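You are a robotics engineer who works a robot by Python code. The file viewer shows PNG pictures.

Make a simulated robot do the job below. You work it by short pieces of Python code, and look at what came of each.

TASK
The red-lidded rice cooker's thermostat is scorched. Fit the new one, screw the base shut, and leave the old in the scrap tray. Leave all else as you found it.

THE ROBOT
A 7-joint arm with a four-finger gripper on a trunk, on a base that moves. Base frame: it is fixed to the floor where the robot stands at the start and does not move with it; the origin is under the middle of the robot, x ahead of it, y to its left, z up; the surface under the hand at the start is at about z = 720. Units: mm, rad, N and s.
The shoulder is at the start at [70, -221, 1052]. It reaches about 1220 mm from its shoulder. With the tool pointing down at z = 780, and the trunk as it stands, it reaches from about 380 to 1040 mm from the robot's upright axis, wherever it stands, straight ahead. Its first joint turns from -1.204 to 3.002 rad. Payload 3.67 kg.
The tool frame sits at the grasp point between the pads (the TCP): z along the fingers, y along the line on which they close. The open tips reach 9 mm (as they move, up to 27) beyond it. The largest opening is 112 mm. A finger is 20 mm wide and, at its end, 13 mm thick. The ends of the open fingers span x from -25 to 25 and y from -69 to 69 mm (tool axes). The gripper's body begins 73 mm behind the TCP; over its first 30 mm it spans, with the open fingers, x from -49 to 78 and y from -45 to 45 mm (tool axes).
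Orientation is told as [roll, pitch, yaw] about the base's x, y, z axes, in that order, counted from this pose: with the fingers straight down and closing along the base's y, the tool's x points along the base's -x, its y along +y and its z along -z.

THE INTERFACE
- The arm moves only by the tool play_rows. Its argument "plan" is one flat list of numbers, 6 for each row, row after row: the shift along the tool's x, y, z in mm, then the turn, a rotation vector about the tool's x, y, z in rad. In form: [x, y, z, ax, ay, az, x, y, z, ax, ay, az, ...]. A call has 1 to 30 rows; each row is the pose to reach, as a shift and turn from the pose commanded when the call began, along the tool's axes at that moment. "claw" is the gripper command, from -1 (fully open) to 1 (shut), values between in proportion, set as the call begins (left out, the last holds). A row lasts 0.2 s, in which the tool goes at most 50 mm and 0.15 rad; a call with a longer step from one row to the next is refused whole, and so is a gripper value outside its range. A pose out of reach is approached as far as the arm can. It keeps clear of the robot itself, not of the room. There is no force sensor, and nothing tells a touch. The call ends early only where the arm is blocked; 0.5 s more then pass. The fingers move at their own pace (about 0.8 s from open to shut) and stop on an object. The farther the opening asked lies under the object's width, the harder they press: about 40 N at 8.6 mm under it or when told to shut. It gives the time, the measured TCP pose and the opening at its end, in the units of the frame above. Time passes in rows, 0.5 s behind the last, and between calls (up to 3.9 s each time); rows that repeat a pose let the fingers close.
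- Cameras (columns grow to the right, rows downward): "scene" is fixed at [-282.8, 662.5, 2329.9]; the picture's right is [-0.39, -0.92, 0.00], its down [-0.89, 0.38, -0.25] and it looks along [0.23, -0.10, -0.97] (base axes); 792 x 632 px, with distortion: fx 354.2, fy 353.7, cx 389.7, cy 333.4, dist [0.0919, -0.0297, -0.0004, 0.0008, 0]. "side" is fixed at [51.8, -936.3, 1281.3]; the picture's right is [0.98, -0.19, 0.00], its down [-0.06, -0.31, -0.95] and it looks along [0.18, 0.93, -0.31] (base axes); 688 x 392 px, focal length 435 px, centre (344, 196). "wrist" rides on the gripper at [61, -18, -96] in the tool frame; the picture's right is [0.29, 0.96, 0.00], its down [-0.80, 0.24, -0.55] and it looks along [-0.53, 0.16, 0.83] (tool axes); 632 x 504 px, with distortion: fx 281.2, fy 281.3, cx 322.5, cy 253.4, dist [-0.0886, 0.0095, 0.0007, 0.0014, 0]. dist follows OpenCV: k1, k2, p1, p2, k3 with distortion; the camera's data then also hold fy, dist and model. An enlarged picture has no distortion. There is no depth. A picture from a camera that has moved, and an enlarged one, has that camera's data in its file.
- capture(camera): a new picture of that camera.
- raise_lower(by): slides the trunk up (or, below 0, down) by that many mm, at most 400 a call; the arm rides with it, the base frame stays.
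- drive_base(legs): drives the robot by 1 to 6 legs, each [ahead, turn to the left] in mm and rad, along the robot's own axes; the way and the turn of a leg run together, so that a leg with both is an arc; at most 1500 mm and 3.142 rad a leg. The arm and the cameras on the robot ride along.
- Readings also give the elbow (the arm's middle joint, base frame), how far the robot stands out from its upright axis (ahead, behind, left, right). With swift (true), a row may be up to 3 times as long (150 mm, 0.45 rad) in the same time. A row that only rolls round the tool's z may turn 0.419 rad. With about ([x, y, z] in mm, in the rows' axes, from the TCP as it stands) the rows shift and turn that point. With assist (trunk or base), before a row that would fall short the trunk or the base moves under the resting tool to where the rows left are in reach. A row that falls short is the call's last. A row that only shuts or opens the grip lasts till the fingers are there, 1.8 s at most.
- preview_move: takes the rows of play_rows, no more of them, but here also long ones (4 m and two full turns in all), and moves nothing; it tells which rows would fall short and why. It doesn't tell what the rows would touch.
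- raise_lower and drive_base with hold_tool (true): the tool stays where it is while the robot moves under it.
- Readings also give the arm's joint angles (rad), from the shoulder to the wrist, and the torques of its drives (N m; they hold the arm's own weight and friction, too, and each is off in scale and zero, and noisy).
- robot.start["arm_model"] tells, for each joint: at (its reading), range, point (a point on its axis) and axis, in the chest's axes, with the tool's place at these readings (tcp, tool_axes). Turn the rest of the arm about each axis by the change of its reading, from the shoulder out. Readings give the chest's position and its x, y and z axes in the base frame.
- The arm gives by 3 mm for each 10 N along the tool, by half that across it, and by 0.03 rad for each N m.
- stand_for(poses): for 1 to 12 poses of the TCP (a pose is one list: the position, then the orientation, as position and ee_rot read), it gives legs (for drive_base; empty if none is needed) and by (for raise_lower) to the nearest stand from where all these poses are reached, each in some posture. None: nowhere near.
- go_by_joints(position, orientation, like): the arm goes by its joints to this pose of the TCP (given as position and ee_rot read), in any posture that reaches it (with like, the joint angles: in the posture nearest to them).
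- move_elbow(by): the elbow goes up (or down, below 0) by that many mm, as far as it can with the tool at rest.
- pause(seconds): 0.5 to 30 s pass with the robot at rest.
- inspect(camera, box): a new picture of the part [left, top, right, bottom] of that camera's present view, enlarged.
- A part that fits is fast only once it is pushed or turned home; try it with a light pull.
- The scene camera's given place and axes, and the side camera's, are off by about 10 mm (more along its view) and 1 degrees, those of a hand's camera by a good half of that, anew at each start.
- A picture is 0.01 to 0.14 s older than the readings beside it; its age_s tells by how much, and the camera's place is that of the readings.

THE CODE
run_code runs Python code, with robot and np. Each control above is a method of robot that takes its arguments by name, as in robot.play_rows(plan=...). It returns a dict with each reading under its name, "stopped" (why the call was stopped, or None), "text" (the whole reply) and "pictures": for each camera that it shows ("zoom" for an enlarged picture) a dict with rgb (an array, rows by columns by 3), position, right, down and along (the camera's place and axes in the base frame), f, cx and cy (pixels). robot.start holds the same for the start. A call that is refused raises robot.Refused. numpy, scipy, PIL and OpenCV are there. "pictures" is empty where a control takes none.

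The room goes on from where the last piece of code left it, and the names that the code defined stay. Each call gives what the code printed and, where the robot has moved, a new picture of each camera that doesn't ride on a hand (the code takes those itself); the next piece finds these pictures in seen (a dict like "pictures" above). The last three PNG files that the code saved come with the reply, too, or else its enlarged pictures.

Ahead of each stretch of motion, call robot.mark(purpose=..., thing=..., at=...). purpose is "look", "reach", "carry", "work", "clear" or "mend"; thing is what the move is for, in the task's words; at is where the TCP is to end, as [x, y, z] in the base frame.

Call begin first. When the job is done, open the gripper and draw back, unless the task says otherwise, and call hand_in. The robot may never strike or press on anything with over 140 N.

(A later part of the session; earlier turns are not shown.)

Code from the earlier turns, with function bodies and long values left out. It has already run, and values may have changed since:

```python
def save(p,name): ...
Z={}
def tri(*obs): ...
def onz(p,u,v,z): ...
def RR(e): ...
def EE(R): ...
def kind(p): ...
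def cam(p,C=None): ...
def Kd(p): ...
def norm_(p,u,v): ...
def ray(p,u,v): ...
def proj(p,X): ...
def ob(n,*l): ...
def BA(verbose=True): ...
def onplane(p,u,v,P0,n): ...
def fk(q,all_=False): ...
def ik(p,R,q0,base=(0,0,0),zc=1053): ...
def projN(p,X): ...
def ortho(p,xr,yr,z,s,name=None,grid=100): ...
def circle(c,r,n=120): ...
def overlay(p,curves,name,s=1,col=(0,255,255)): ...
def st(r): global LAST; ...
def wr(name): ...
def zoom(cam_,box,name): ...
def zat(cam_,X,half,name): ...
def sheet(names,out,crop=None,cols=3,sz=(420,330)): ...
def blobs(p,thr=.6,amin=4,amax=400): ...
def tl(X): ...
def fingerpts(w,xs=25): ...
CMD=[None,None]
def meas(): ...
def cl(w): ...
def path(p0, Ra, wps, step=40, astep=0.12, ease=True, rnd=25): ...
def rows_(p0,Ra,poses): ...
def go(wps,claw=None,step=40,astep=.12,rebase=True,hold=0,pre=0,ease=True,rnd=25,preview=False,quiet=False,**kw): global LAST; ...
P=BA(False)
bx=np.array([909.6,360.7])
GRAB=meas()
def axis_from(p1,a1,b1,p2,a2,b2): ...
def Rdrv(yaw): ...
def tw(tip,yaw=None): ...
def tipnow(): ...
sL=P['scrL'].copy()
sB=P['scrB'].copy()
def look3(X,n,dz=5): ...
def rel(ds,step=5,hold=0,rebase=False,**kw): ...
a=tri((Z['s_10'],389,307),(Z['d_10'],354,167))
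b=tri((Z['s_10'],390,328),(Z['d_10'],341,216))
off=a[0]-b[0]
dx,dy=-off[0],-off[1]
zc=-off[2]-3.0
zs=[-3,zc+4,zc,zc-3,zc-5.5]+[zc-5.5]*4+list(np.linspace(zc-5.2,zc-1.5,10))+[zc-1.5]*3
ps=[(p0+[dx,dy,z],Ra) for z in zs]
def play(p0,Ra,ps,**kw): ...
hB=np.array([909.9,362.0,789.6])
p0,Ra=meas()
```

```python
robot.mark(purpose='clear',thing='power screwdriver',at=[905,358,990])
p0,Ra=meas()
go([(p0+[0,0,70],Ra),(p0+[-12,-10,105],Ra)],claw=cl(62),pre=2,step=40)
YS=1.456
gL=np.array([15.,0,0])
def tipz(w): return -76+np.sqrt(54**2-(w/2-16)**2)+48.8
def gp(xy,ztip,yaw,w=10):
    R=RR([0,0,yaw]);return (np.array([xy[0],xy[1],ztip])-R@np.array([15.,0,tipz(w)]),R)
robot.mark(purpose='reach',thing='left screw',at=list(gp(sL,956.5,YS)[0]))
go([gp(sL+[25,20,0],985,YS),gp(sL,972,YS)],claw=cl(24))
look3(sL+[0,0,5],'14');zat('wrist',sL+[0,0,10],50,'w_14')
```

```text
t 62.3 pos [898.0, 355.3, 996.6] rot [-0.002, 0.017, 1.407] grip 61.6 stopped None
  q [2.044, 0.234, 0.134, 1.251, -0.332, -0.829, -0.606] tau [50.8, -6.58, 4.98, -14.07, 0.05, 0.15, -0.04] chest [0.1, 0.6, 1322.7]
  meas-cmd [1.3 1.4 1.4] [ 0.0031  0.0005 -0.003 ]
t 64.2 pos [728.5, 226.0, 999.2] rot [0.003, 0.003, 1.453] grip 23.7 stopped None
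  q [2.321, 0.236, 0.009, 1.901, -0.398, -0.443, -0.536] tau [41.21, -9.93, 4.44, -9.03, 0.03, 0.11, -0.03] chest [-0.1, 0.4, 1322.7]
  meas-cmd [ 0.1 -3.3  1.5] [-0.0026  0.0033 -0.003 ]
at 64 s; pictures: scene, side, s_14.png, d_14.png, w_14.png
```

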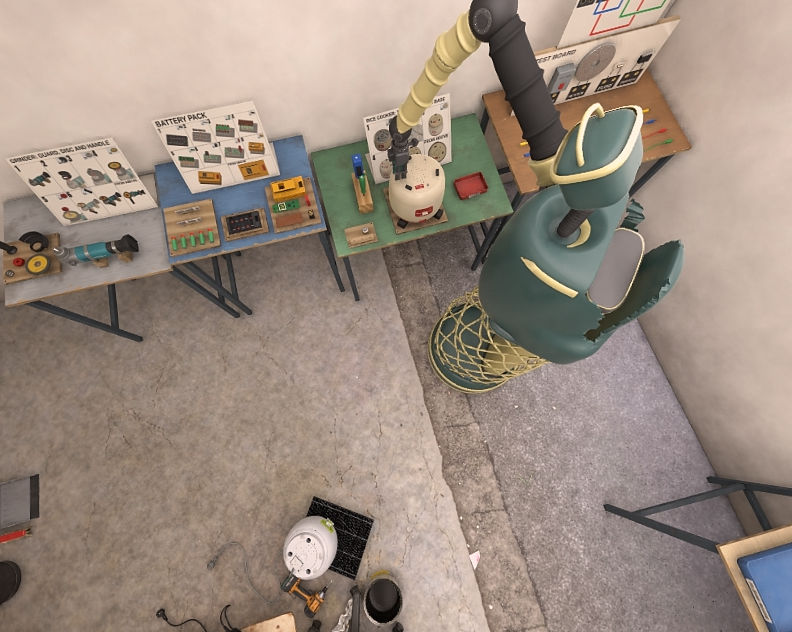

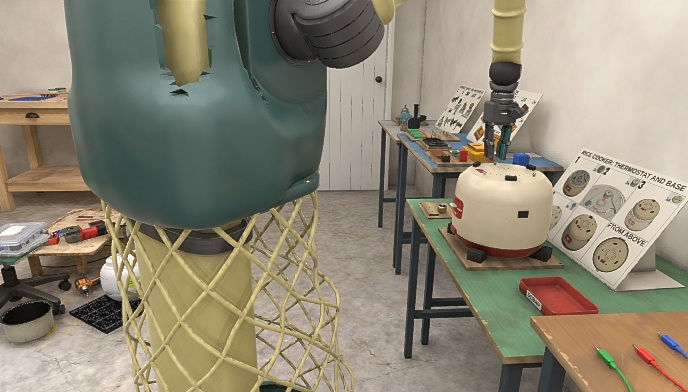

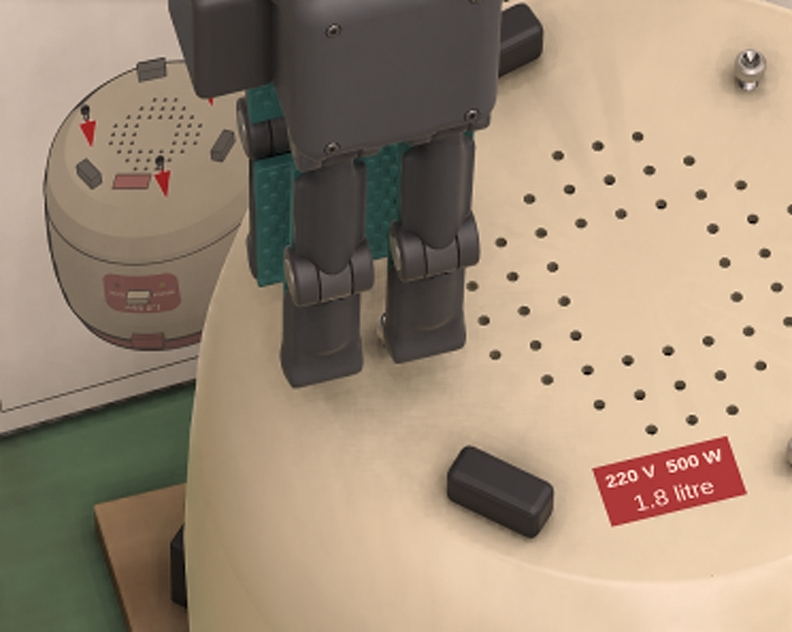

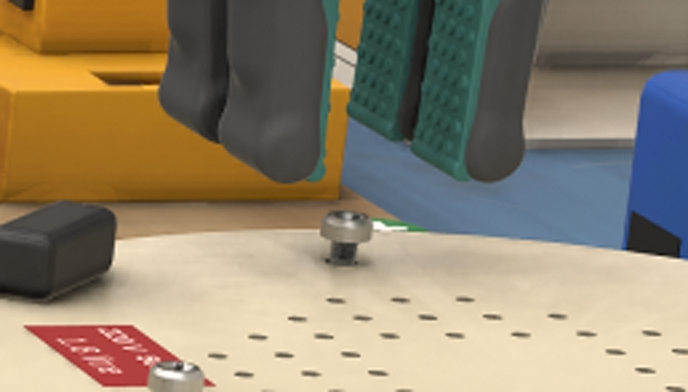

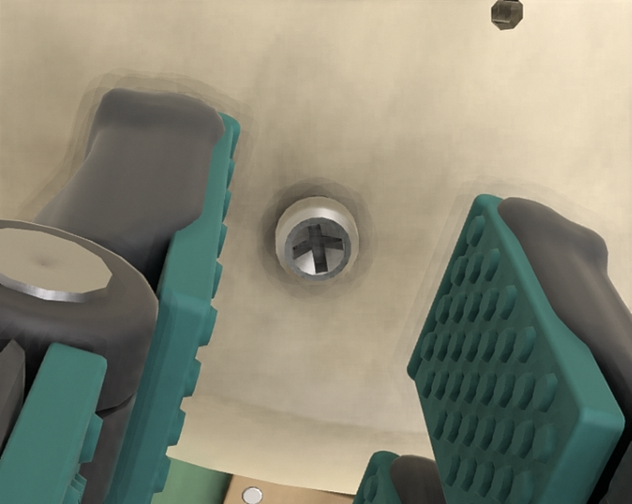

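```python
T,R=meas()
def tl(X): T,R=meas();return np.round(R.T@(np.array(X)-T),1)
for n,a,b in [('+y near',(479,193),(323,182)),('-y near',(241,119),(461,181)),('screw',(318,249),(346.5,216))]:
    X,e=tri((Z['w_14'],*a),(Z['d_14'],*b));print(n,X,tl(X),e)
def wtool(p,u,v,z):
    T,R=meas();o,d=ray(p,u,v);o=R.T@(o-T);d=R.T@d;return np.round(o+d*(z-o[2])/d[2],1)
for uv in [(479,193),(241,119),(407,373),(373,451)]: print(wtool(Z['w_14'],*uv,26.6))
print('model screw',tl(sL+[0,0,5]),'head dia',np.linalg.norm(onz(Z['w_14'],275,240,961)-onz(Z['w_14'],359,240,961)))
```

```text
+y near [713.6 203.  972.7] [24.5 12.  26.6] [0.8, 0.8]
-y near [738.2 199.5 972.9] [ 25.1 -12.8  26.3] [1.5, 1.5]
screw [726.5 215.1 962.7] [10.9  0.6 36.5] [0.6, 0.6]
[24.1 12.7 26.6]
[ 24.3 -11.4  26.6]
[ 4.  12.7 26.6]
[-5.9 12.4 26.6]
model screw [11.6  0.3 36.7] head dia 9.042676594902616
at 64 s; pictures: none, as the robot has not moved
```

```python
WOFF=np.array([0.9,-0.65,0])
s=wtool(Z['w_14'],318,249,36.5)+WOFF;print(s)
def tmove(ds,step=6,rebase=False,**kw):
    # shifts along the tool's axes from the commanded pose
    p0,Ra=CMD
    return go([(p0+Ra@np.array(d,float),Ra) for d in ds],step=step,rebase=False,rnd=0,**kw)
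dx,dy=s[0]-15,s[1]
tmove([[dx,dy,5],[dx,dy,16.5]],step=6)
zat('side',sL+[0,0,5],8,'d_15a')
tmove([],claw=cl(4),hold=1)
zat('side',sL+[0,0,5],8,'d_15');zat('wrist',sL+[0,0,5],50,'w_15')
```

```text
[11.6   0.45 36.5 ]
t 65.5 pos [727.9, 229.9, 981.8] rot [0.003, 0.003, 1.453] grip 23.7 stopped None
  q [2.288, 0.229, 0.014, 1.887, -0.398, -0.424, -0.531] tau [41.1, -8.08, 3.82, -8.89, -0.05, 0.17, -0.05] chest [0.1, 0.5, 1322.7]
  meas-cmd [-0.4 -2.8  0.6] [-0.0026  0.0033 -0.003 ]
t 66.9 pos [728.0, 229.9, 982.2] rot [0.005, 0.003, 1.453] grip 9.2 stopped None
  q [2.288, 0.229, 0.014, 1.885, -0.396, -0.426, -0.531] tau [38.73, -8.09, 2.8, -8.91, -0.08, 0.22, -0.08] chest [-0.2, -0.9, 1324.3]
  meas-cmd [-0.3 -2.8  1. ] [-0.0024  0.0053 -0.003 ]
at 67 s; pictures: scene, side, d_15a.png, d_15.png, w_15.png
```

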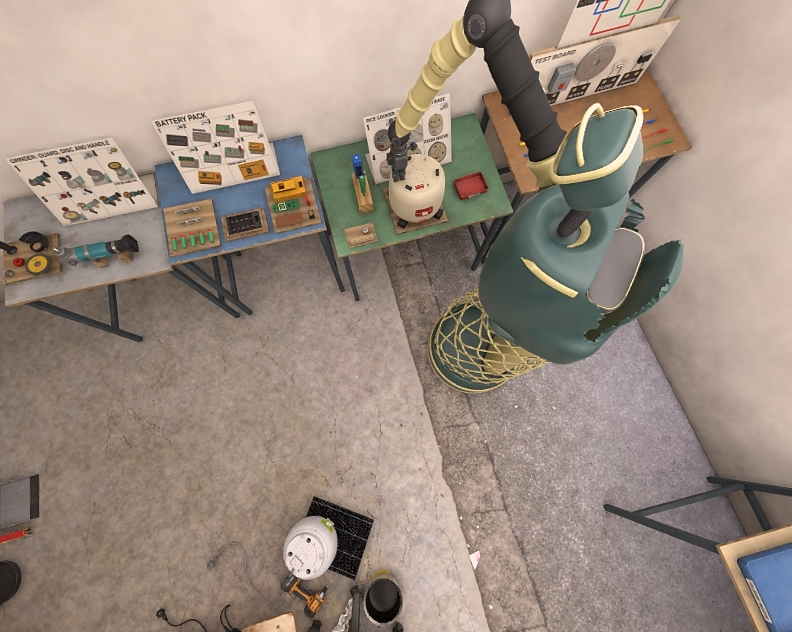

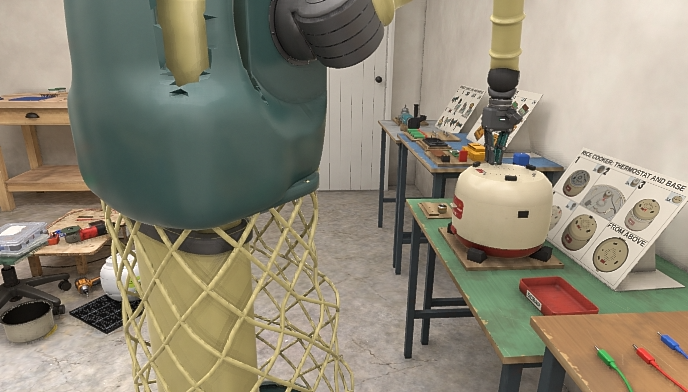

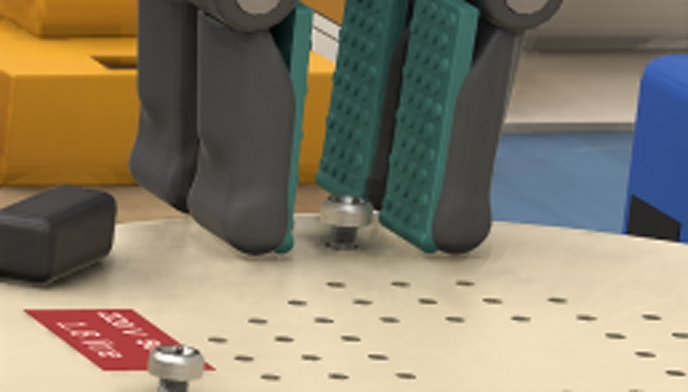

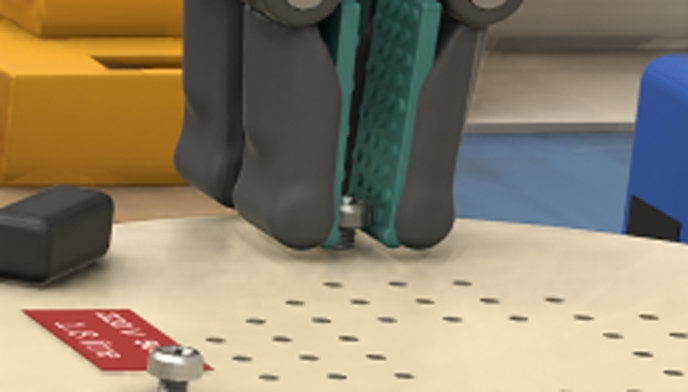

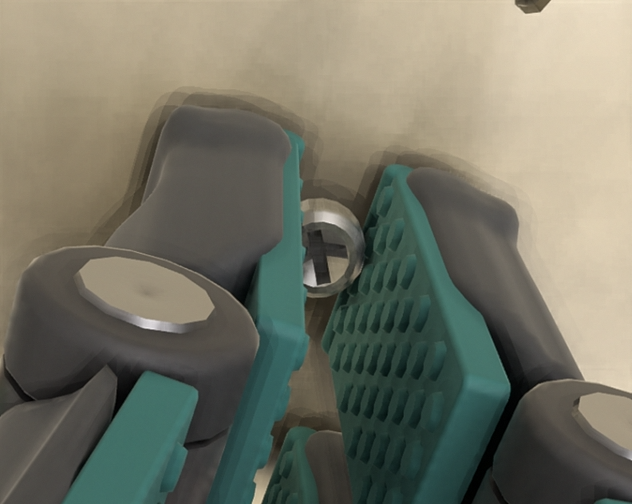

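```python
robot.mark(purpose='carry',thing='left screw',at=list(CMD[0]+[0,0,28]))
tmove([[0,0,-28]],step=8)
X=sL+[0,0,22]
zat('side',X,8,'d_16');zat('scene',X,8,'s_16');zat('wrist',X+[0,0,8],50,'w_16')
```

```text
t 68.4 pos [728.4, 230.8, 1007.4] rot [0.005, 0.003, 1.453] grip 9.2 stopped None
  q [2.337, 0.239, 0.019, 1.897, -0.407, -0.466, -0.525] tau [40.57, -8.89, 4.45, -9.38, 0.1, 0.14, -0.05] chest [0.2, -0.4, 1321.8]
  meas-cmd [ 0.1 -1.9 -1.8] [-0.0024  0.0053 -0.003 ]
at 68 s; pictures: scene, side, d_16.png, s_16.png, w_16.png
```

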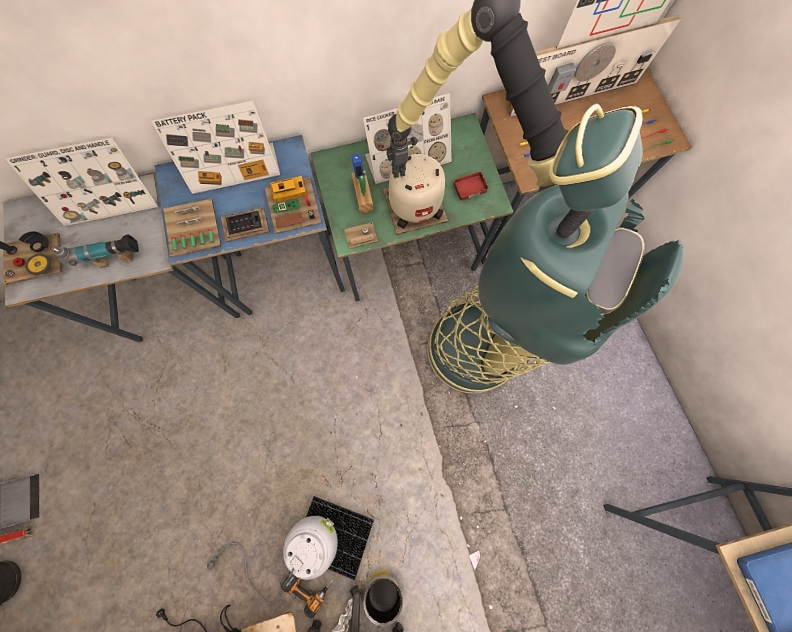

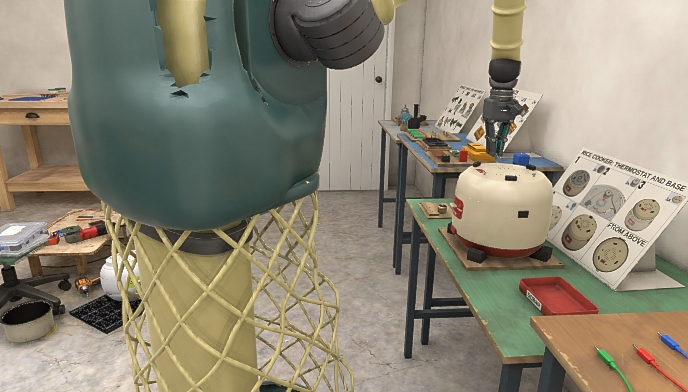

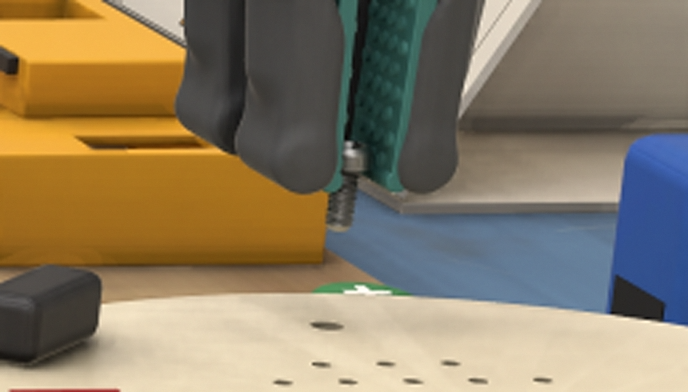

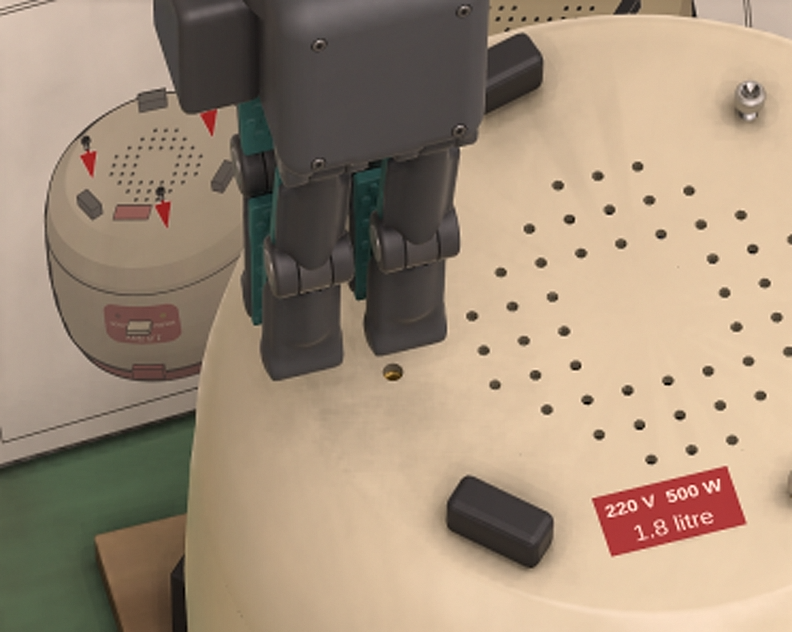

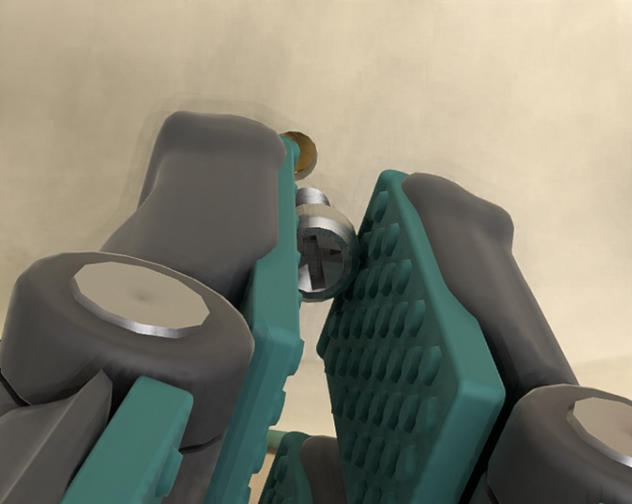

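```python
for n,a,b in [('tip',(310,207),(338,227)),('head',(319,258),(348,146)),('hole',(295,155),(327,325))]:
    X,e=tri((Z['w_16'],*a),(Z['d_16'],*b));print(n,X,tl(X),e,wtool(Z['w_16'],*a,tl(X)[2]))
H=[P['hole0'].copy(),P['hole1'].copy(),P['hole2'].copy()];print(H)
BIAS=meas()[0]-CMD[0]
robot.mark(purpose='carry',thing='left screw to the rack',at=list(gp(H[1],H[1][2]+3,YS)[0]))
go([gp([690,330],985,YS),gp([648,440],860,YS),gp(H[1],800,YS),gp(H[1],H[1][2]+25,YS)],step=45)
zat('side',H[1]+[0,0,12],8,'d_17');zat('scene',H[1]+[0,0,10],8,'s_17');zat('wrist',H[1]+[0,0,20],50,'w_17')
```

```text
tip [726.6 214.4 972.7] [16.4 -0.3 34.7] [0.3, 0.3] [16.2  0.  34.7]
head [726.5 214.  988. ] [16.8 -0.2 19.4] [0.2, 0.2] [16.7  0.  19.4]
hole [727.2 215.  954. ] [15.7 -0.9 53.4] [0.3, 0.3] [15.5 -0.6 53.4]
[array([641.14296908, 501.44684233, 735.96714333]), array([636.59968959, 461.78274142, 735.73329321]), array([631.71507473, 422.18449858, 735.7322193 ])]
t 70.7 pos [640.1, 477.6, 788.6] rot [-0.002, -0.003, 1.46] grip 9.2 stopped None
  q [1.854, -0.126, 0.159, 1.426, -0.288, -0.438, -0.314] tau [49.04, 0.19, 2.75, -9.75, -0.12, 0.22, -0.06] chest [0.0, 0.1, 1321.8]
  meas-cmd [1.8 0.9 2.2] [ 0.0028 -0.0023  0.004 ]
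at 71 s; pictures: scene, side, d_17.png, s_17.png, w_17.png
```

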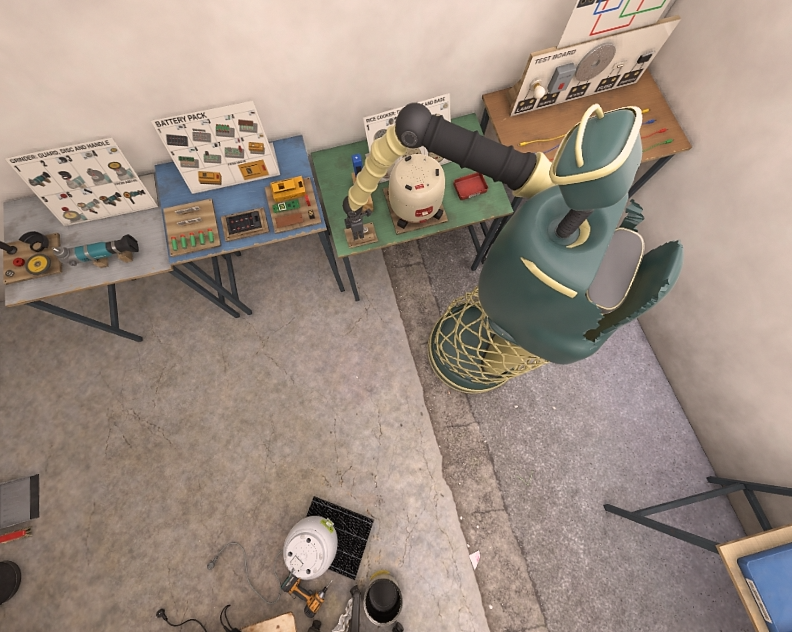

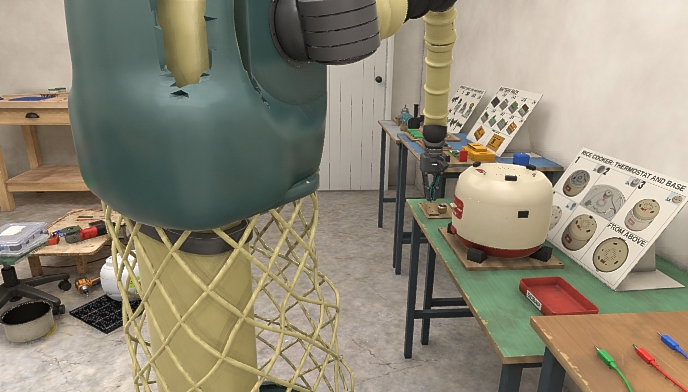

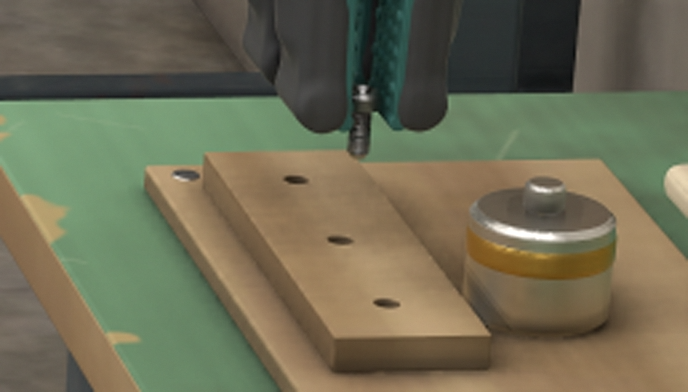

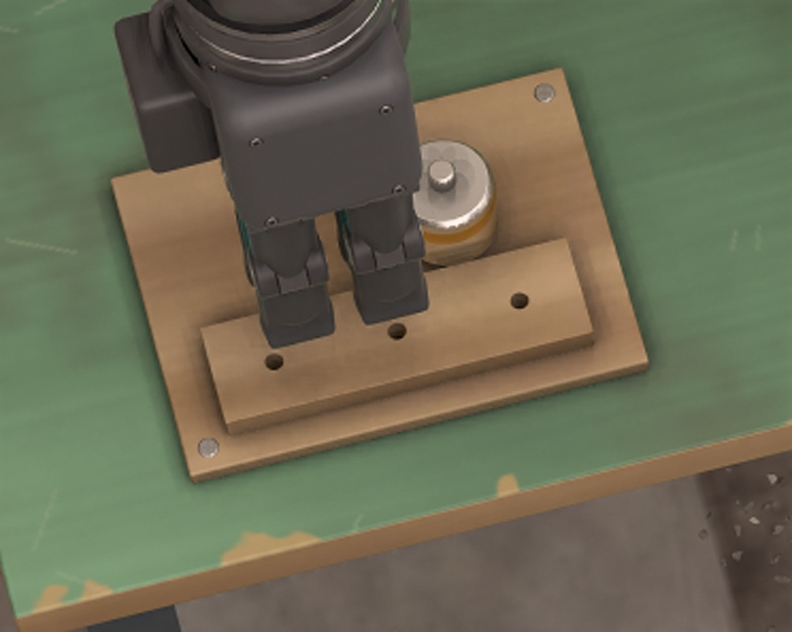

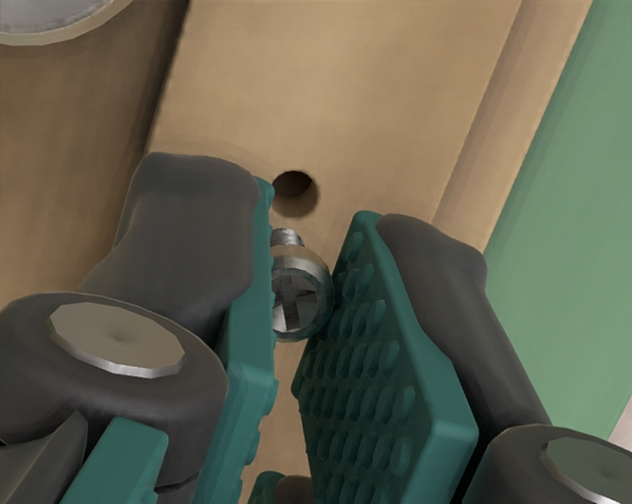

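```python
def offs(k,wa,da,wb,db):
    a,e1=tri((Z['w_'+k],*wa),(Z['d_'+k],*da));b,e2=tri((Z['w_'+k],*wb),(Z['d_'+k],*db))
    ta,tb=tl(a),tl(b);wa_=wtool(Z['w_'+k],*wa,ta[2]);wb_=wtool(Z['w_'+k],*wb,tb[2])
    print('tip',a,ta,wa_,e1,'\nhole',b,tb,wb_,e2,'\nneed',tb-ta,wb_-wa_);return (tb-ta+wb_-wa_)/2
o=offs('17',(284,248),(358,153),(295.5,193.5),(340,240))
tmove([[o[0],o[1],5],[o[0],o[1],o[2]-2.5]],step=6)
zat('side',H[1]+[0,0,5],8,'d_18');zat('wrist',H[1]+[0,0,8],30,'w_18')
```

```text
tip [639.5 461.6 756.2] [16.1 -1.1 32.4] [16.2 -1.4 32.4] [0.3, 0.3] 
hole [637.  462.1 735.3] [15.9  1.5 53.2] [16.1  1.1 53.2] [0.4, 0.4] 
need [-0.2  2.6 20.8] [-0.1  2.5 20.8]
t 71.9 pos [635.7, 477.1, 768.4] rot [-0.004, -0.003, 1.46] grip 9.2 stopped None
  q [1.82, -0.136, 0.152, 1.407, -0.288, -0.424, -0.309] tau [47.07, 1.2, 1.84, -8.97, -0.15, 0.27, -0.09] chest [-0.2, -0.1, 1321.9]
  meas-cmd [-0.1 -0.   0.3] [ 0.0025 -0.0043  0.004 ]
at 72 s; pictures: scene, side, d_18.png, w_18.png
```

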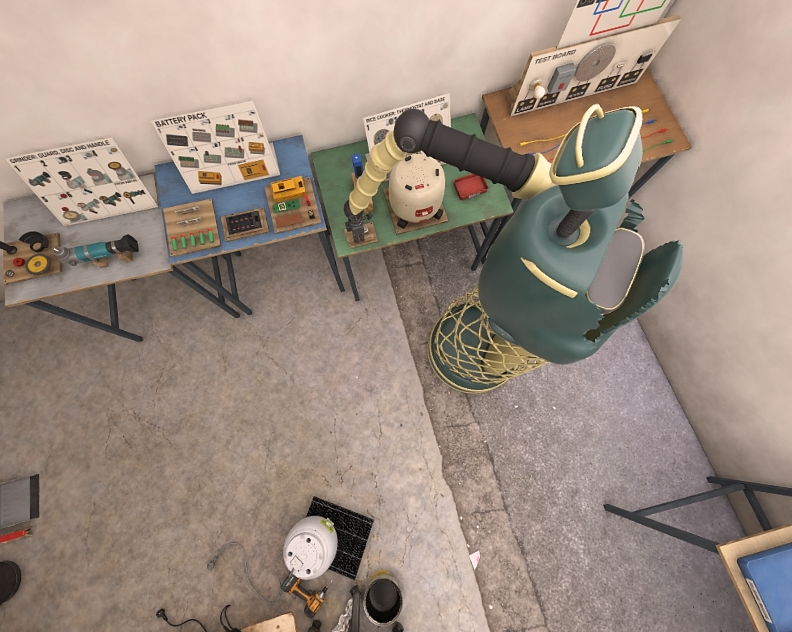

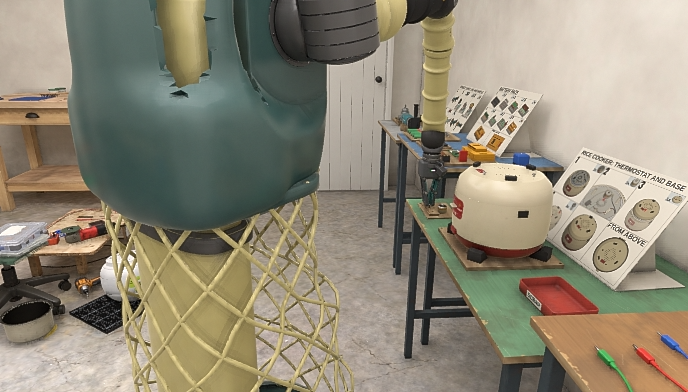

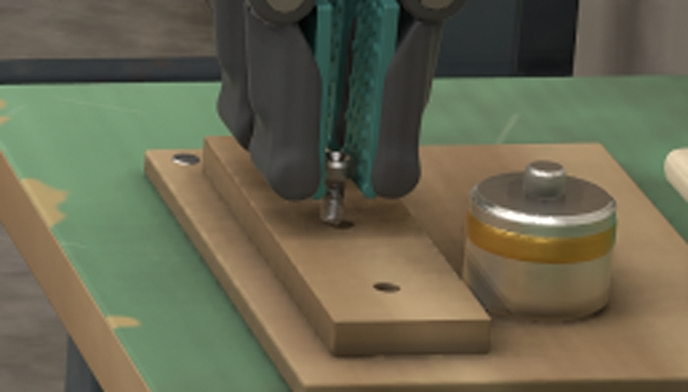

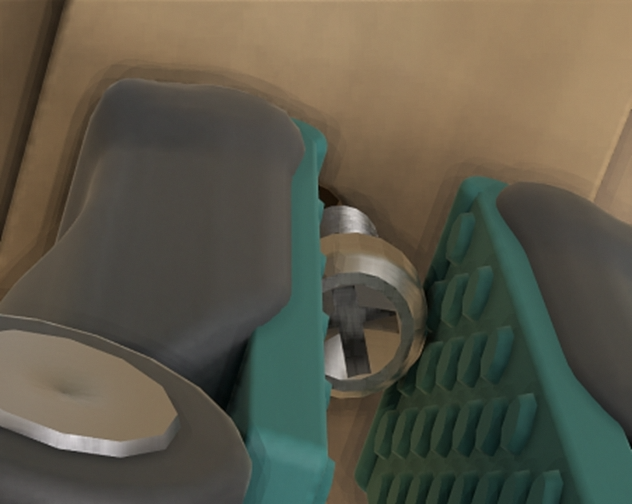

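```python
tmove([[0,-2.0,0]],step=2)
zat('side',H[1]+[0,0,5],8,'d_18');zat('wrist',H[1]+[0,0,8],30,'w_18')
```

```text
t 72.5 pos [638.7, 477.3, 768.5] rot [-0.004, -0.004, 1.46] grip 9.2 stopped None
  q [1.82, -0.133, 0.152, 1.407, -0.288, -0.424, -0.311] tau [49.66, 0.58, 2.89, -8.89, -0.09, 0.23, -0.01] chest [0.3, 0.0, 1321.7]
  meas-cmd [0.9 0.4 0.4] [ 0.0035 -0.0044  0.004 ]
at 72 s; pictures: scene, side, d_18.png, w_18.png
```

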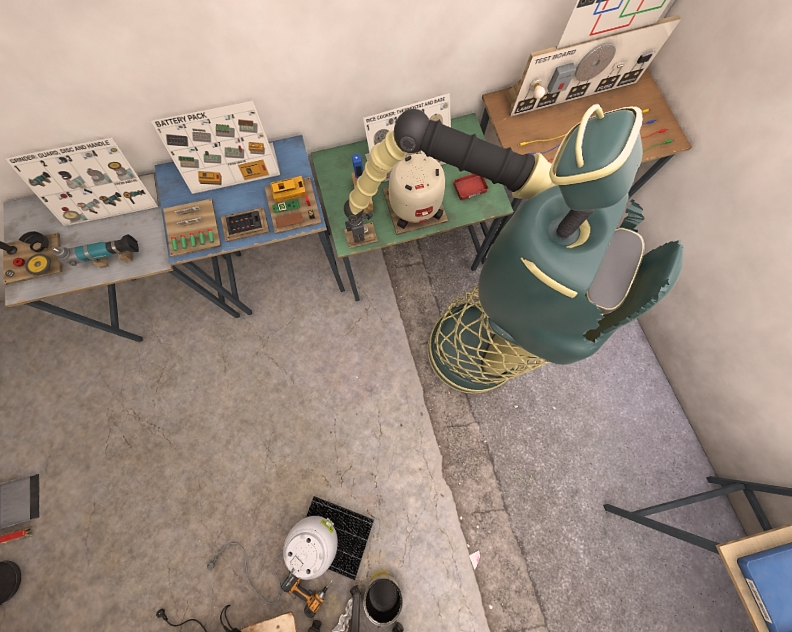

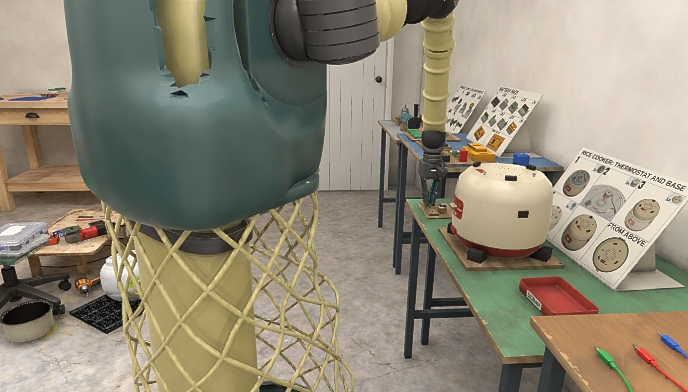

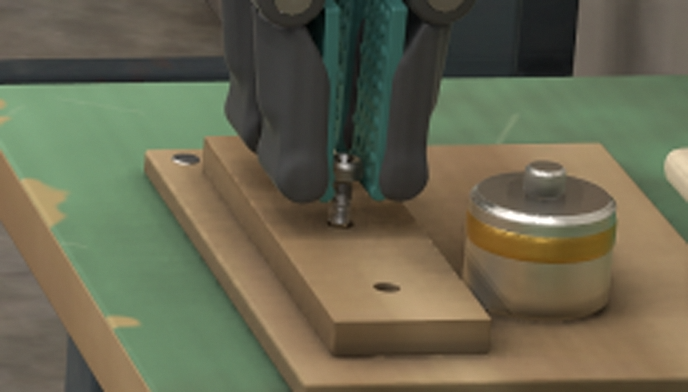

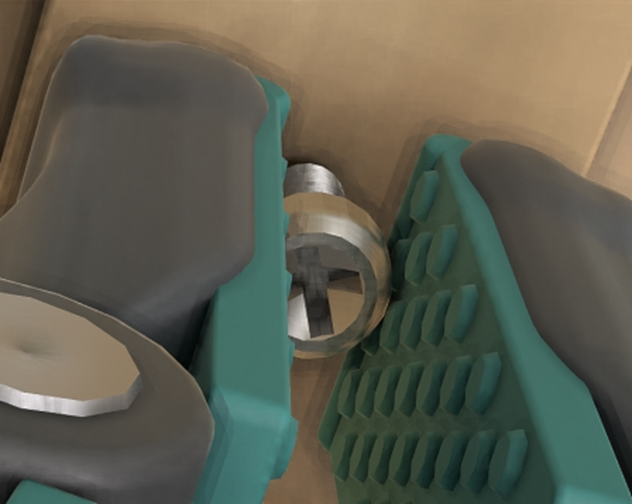

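```python
tmove([[-.4,0,2],[-.4,0,6.5]],step=2,ease=False)
zat('side',H[1]+[0,0,5],8,'d_19');zat('wrist',H[1]+[0,0,8],30,'w_19')
```

```text
t 73.5 pos [637.8, 477.2, 762.2] rot [-0.004, -0.004, 1.46] grip 9.2 stopped None
  q [1.808, -0.134, 0.15, 1.396, -0.29, -0.422, -0.311] tau [50.44, -0.04, 2.79, -8.87, -0.07, 0.3, 0.01] chest [0.1, 0.1, 1321.8]
  meas-cmd [-0.  -0.1  0.6] [ 0.0035 -0.0044  0.004 ]
at 74 s; pictures: scene, side, d_19.png, w_19.png
```

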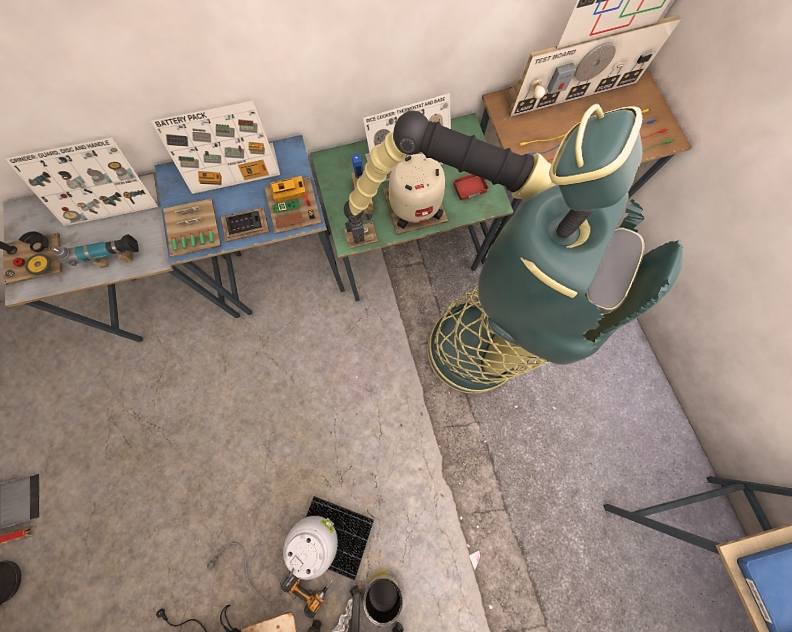

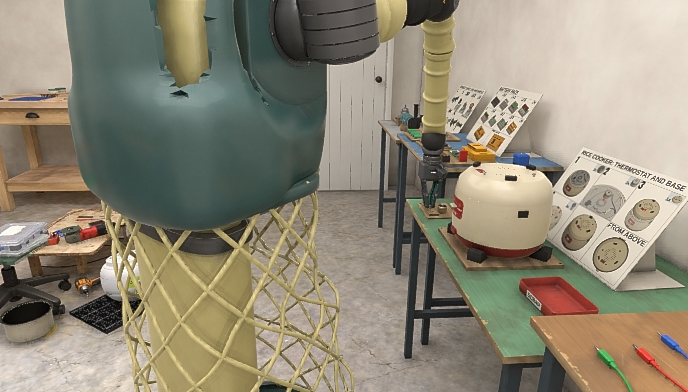

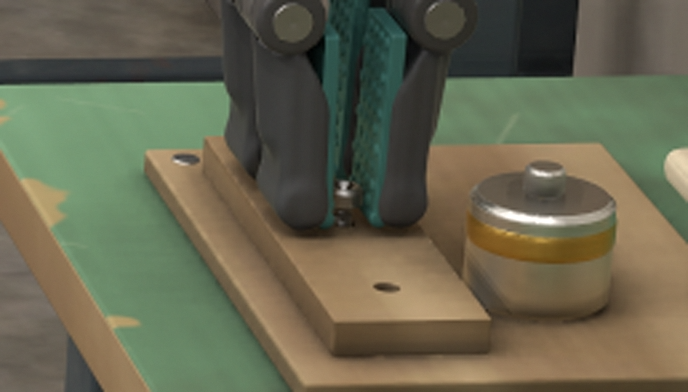

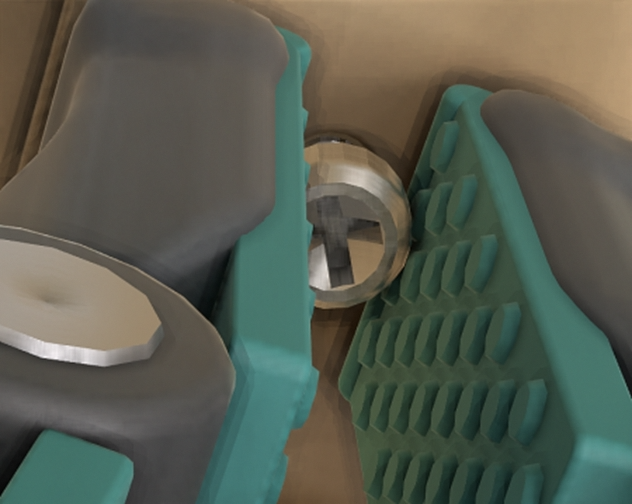

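```python
robot.mark(purpose='clear',thing='left screw',at=list(CMD[0]+[0,0,30]))
p0,Ra=CMD
ps=[(p0,Ra)]*2+[(p0+[0,0,z],Ra) for z in(6,18)]
ps+=path(p0+[0,0,18],Ra,[gp([640,455],830,YS),gp([675,350],988,YS),gp(sB+[-12,22,0],988,YS),gp(sB,972,YS)],step=45)
robot.mark(purpose='reach',thing='back screw',at=list(gp(sB,956.5,YS)[0]))
play(p0,Ra,ps,claw=cl(20))
zat('side',H[1]+[0,0,5],8,'d_20r');zat('side',sB+[0,0,10],8,'d_20');zat('wrist',sB+[0,0,10],50,'w_20')
```

```text
t 77.8 pos [771.4, 99.9, 997.5] rot [-0.003, -0.005, 1.46] grip 20.1 stopped None
  q [2.391, 0.415, -0.136, 1.955, -0.517, -0.412, -0.651] tau [36.53, -17.88, 4.35, -8.43, -0.04, 0.11, 0.01] chest [1.5, 0.5, 1322.7]
  meas-cmd [ 0.4 -0.3 -0.2]
at 78 s; pictures: scene, side, d_20r.png, d_20.png, w_20.png
```

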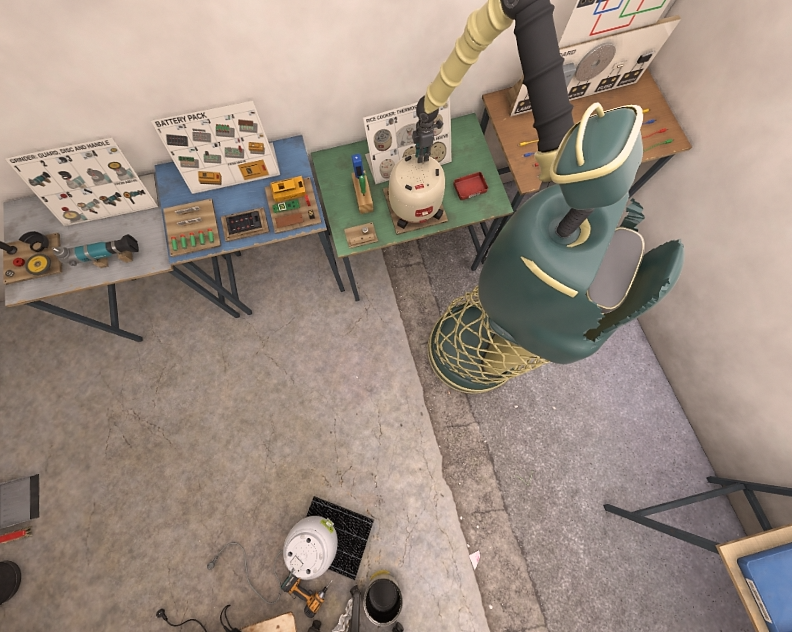

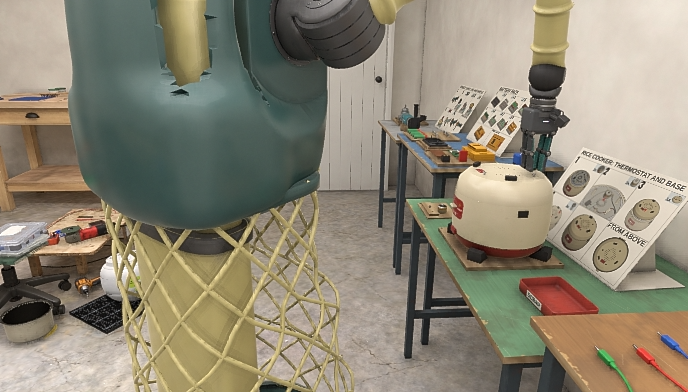

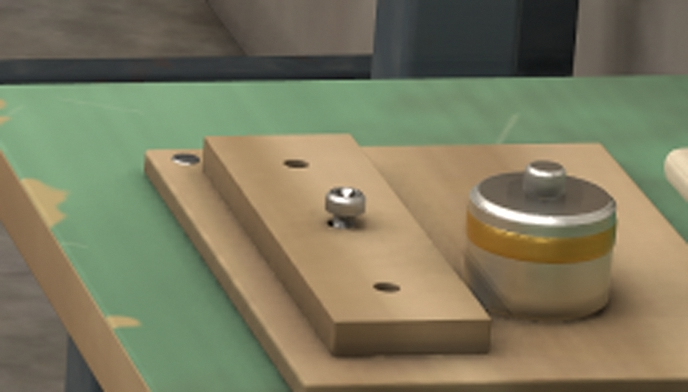

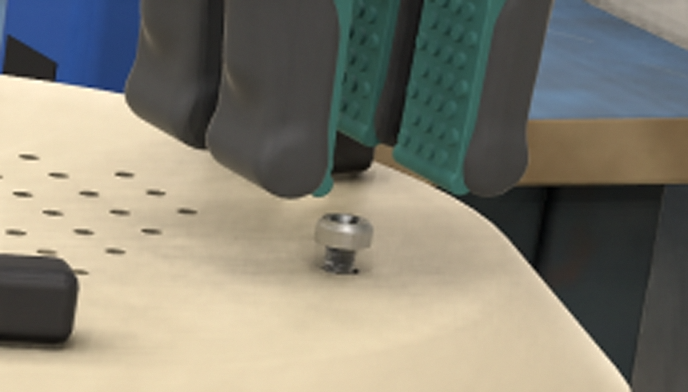

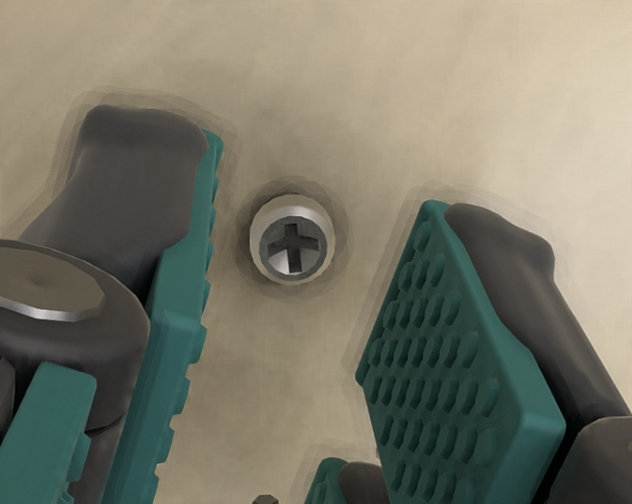

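```python
def headpos(k,wa,da):
    X,e=tri((Z['w_'+k],*wa),(Z['d_'+k],*da));t=tl(X);s=wtool(Z['w_'+k],*wa,t[2])+WOFF;print('head',X,t,s,e);return s
s=headpos('20',(293,249),(343,219))
dx,dy=s[0]-15,s[1]
tmove([[dx,dy,4],[dx,dy,s[2]-20.5]],step=6)
tmove([],claw=cl(4),hold=1)
zat('side',sB+[0,0,5],8,'d_21');zat('wrist',sB+[0,0,5],50,'w_21')
```

```text
head [770.6  87.3 961.4] [12.8 -0.5 36. ] [13.9  -1.55 36.  ] [0.4, 0.4]
t 79.0 pos [773.8, 101.2, 983.0] rot [-0.005, -0.004, 1.46] grip 20.1 stopped None
  q [2.361, 0.414, -0.131, 1.943, -0.518, -0.394, -0.648] tau [36.86, -15.97, 4.57, -8.52, -0.07, 0.1, -0.09] chest [1.4, 0.5, 1322.7]
  meas-cmd [1.1 0.  0.8] [ 0.0034 -0.0054  0.004 ]
t 79.8 pos [773.7, 101.2, 983.2] rot [0.0, -0.005, 1.459] grip 9.3 stopped None
  q [2.363, 0.415, -0.129, 1.943, -0.517, -0.398, -0.648] tau [37.93, -15.86, 3.9, -9.22, -0.22, 0.37, -0.08] chest [1.3, 0.6, 1322.7]
  meas-cmd [1. 0. 1.] [ 0.005  -0.0006  0.003 ]
at 80 s; pictures: scene, side, d_21.png, w_21.png
```

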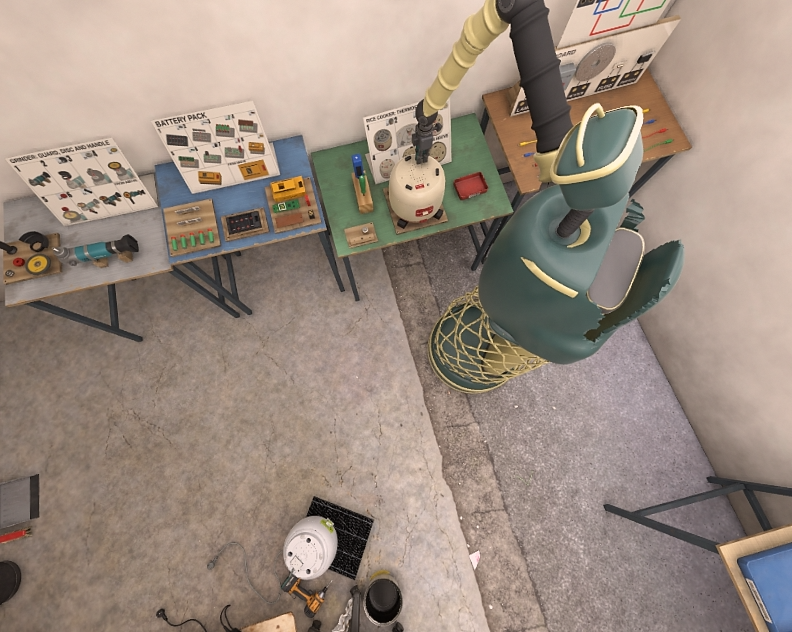

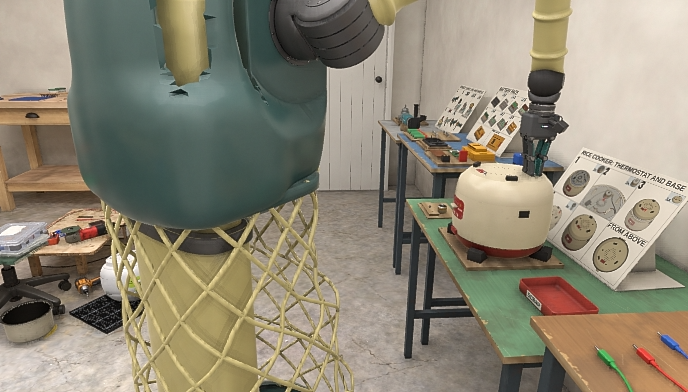

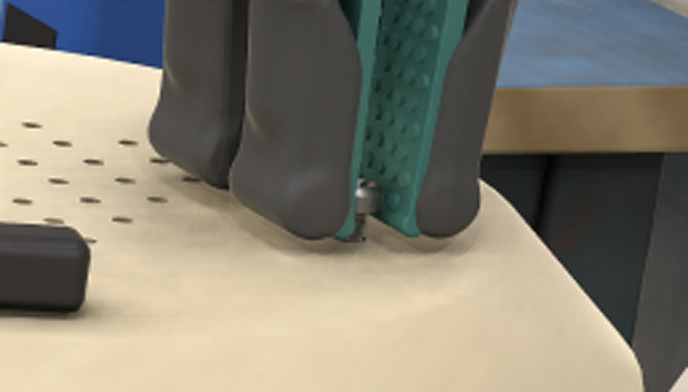

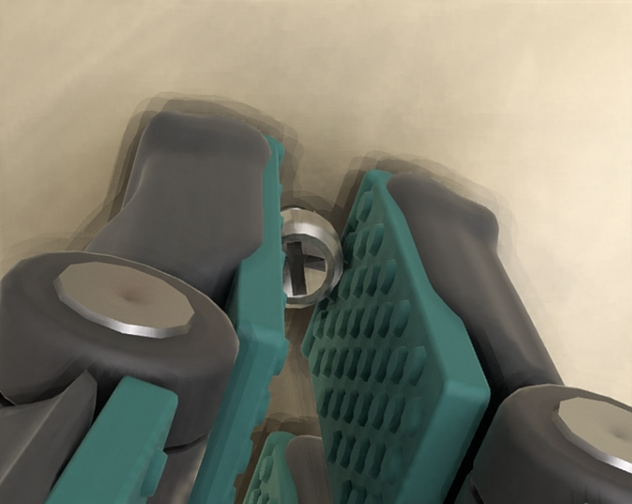

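```python
WOFF=np.array([0.9,0,0])
robot.mark(purpose='carry',thing='back screw to the rack',at=list(gp(H[0],H[0][2]+2,YS)[0]))
p0,Ra=CMD
ps=[(p0+[0,0,z],Ra) for z in(4,12,26)]
ps+=path(p0+[0,0,26],Ra,[gp(sB+[-12,25,0],995,YS),gp([680,350],990,YS),gp([645,490],840,YS),gp(H[0]+[0,-.5,0],775,YS)],step=45,rnd=20)
ps+=[gp(H[0]+[0,-.5,0],H[0][2]+z,YS) for z in(28,21,17,15)]
play(p0,Ra,ps)
zat('side',H[0]+[0,0,8],8,'d_22');zat('wrist',H[0]+[0,0,12],30,'w_22')
```

```text
t 84.3 pos [642.7, 516.4, 776.7] rot [-0.001, -0.002, 1.461] grip 9.3 stopped None
  q [1.794, -0.15, 0.171, 1.304, -0.283, -0.503, -0.307] tau [50.98, -0.33, 2.98, -10.13, -0.08, 0.3, 0.03] chest [1.2, 0.8, 1322.7]
  meas-cmd [-0.2  0.6  0.1]
at 84 s; pictures: scene, side, d_22.png, w_22.png
```

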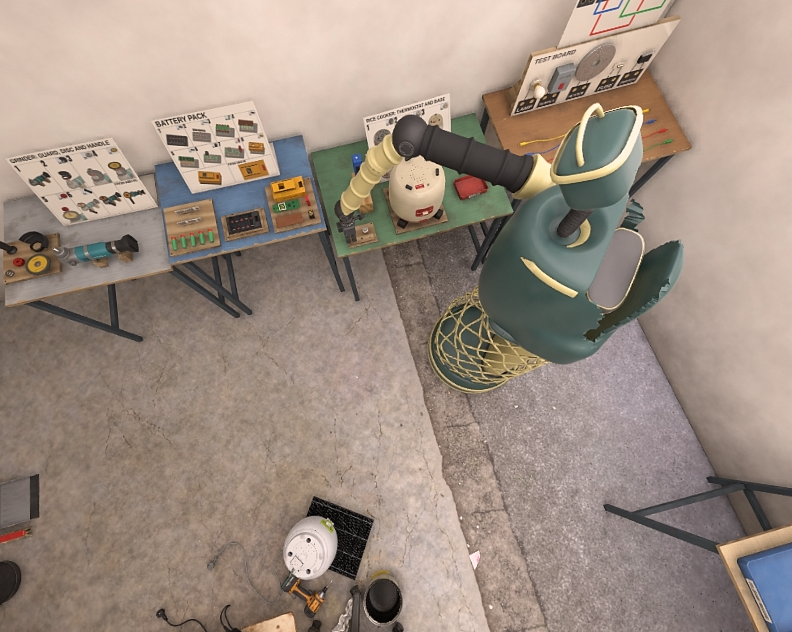

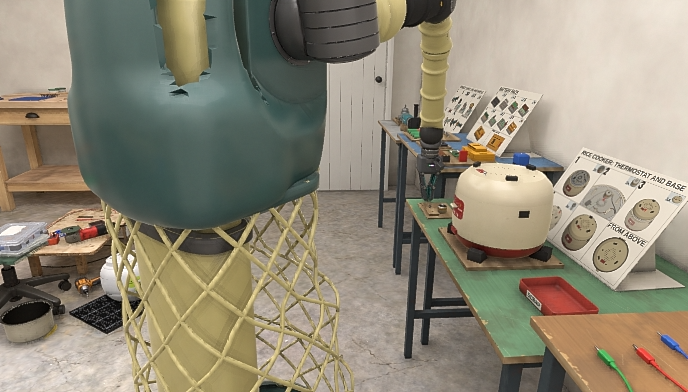

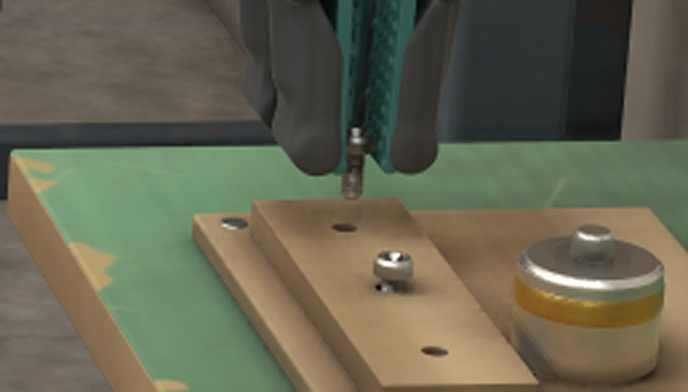

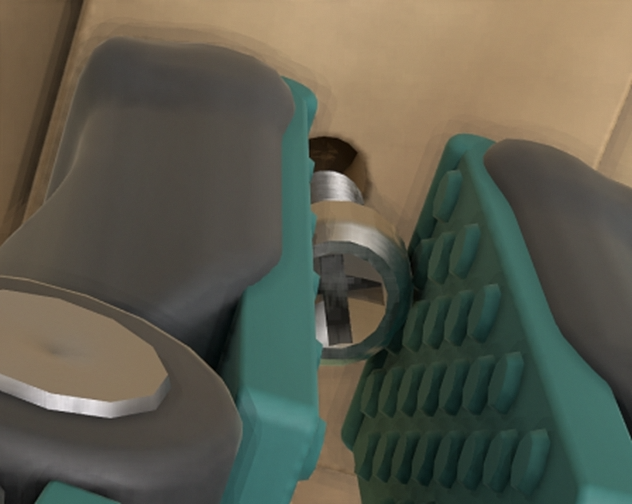

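```python
o=offs('22',(327,207),(351.5,196),(325,180),(343.5,227))
tmove([[o[0],o[1],2],[o[0],o[1],o[2]-1]],step=3,ease=False)
zat('side',H[0]+[0,0,8],8,'d_23');zat('wrist',H[0]+[0,0,8],30,'w_23')
```

```text
tip [641.1 499.4 744.4] [17.1 -0.2 32.3] [16.9  0.2 32.3] [0.5, 0.5] 
hole [640.4 500.6 736.4] [16.   0.6 40.3] [15.9  0.8 40.3] [0.2, 0.2] 
need [-1.1  0.8  8. ] [-1.   0.6  8. ]
t 85.2 pos [643.0, 516.7, 770.0] rot [-0.001, 0.0, 1.461] grip 9.3 stopped None
  q [1.782, -0.154, 0.171, 1.29, -0.281, -0.504, -0.307] tau [50.57, 0.51, 3.6, -10.22, -0.11, 0.27, -0.03] chest [1.3, 0.9, 1322.7]
  meas-cmd [ 0.7 -0.3  0.4] [-0.0001 -0.001   0.005 ]
at 85 s; pictures: scene, side, d_23.png, w_23.png
```

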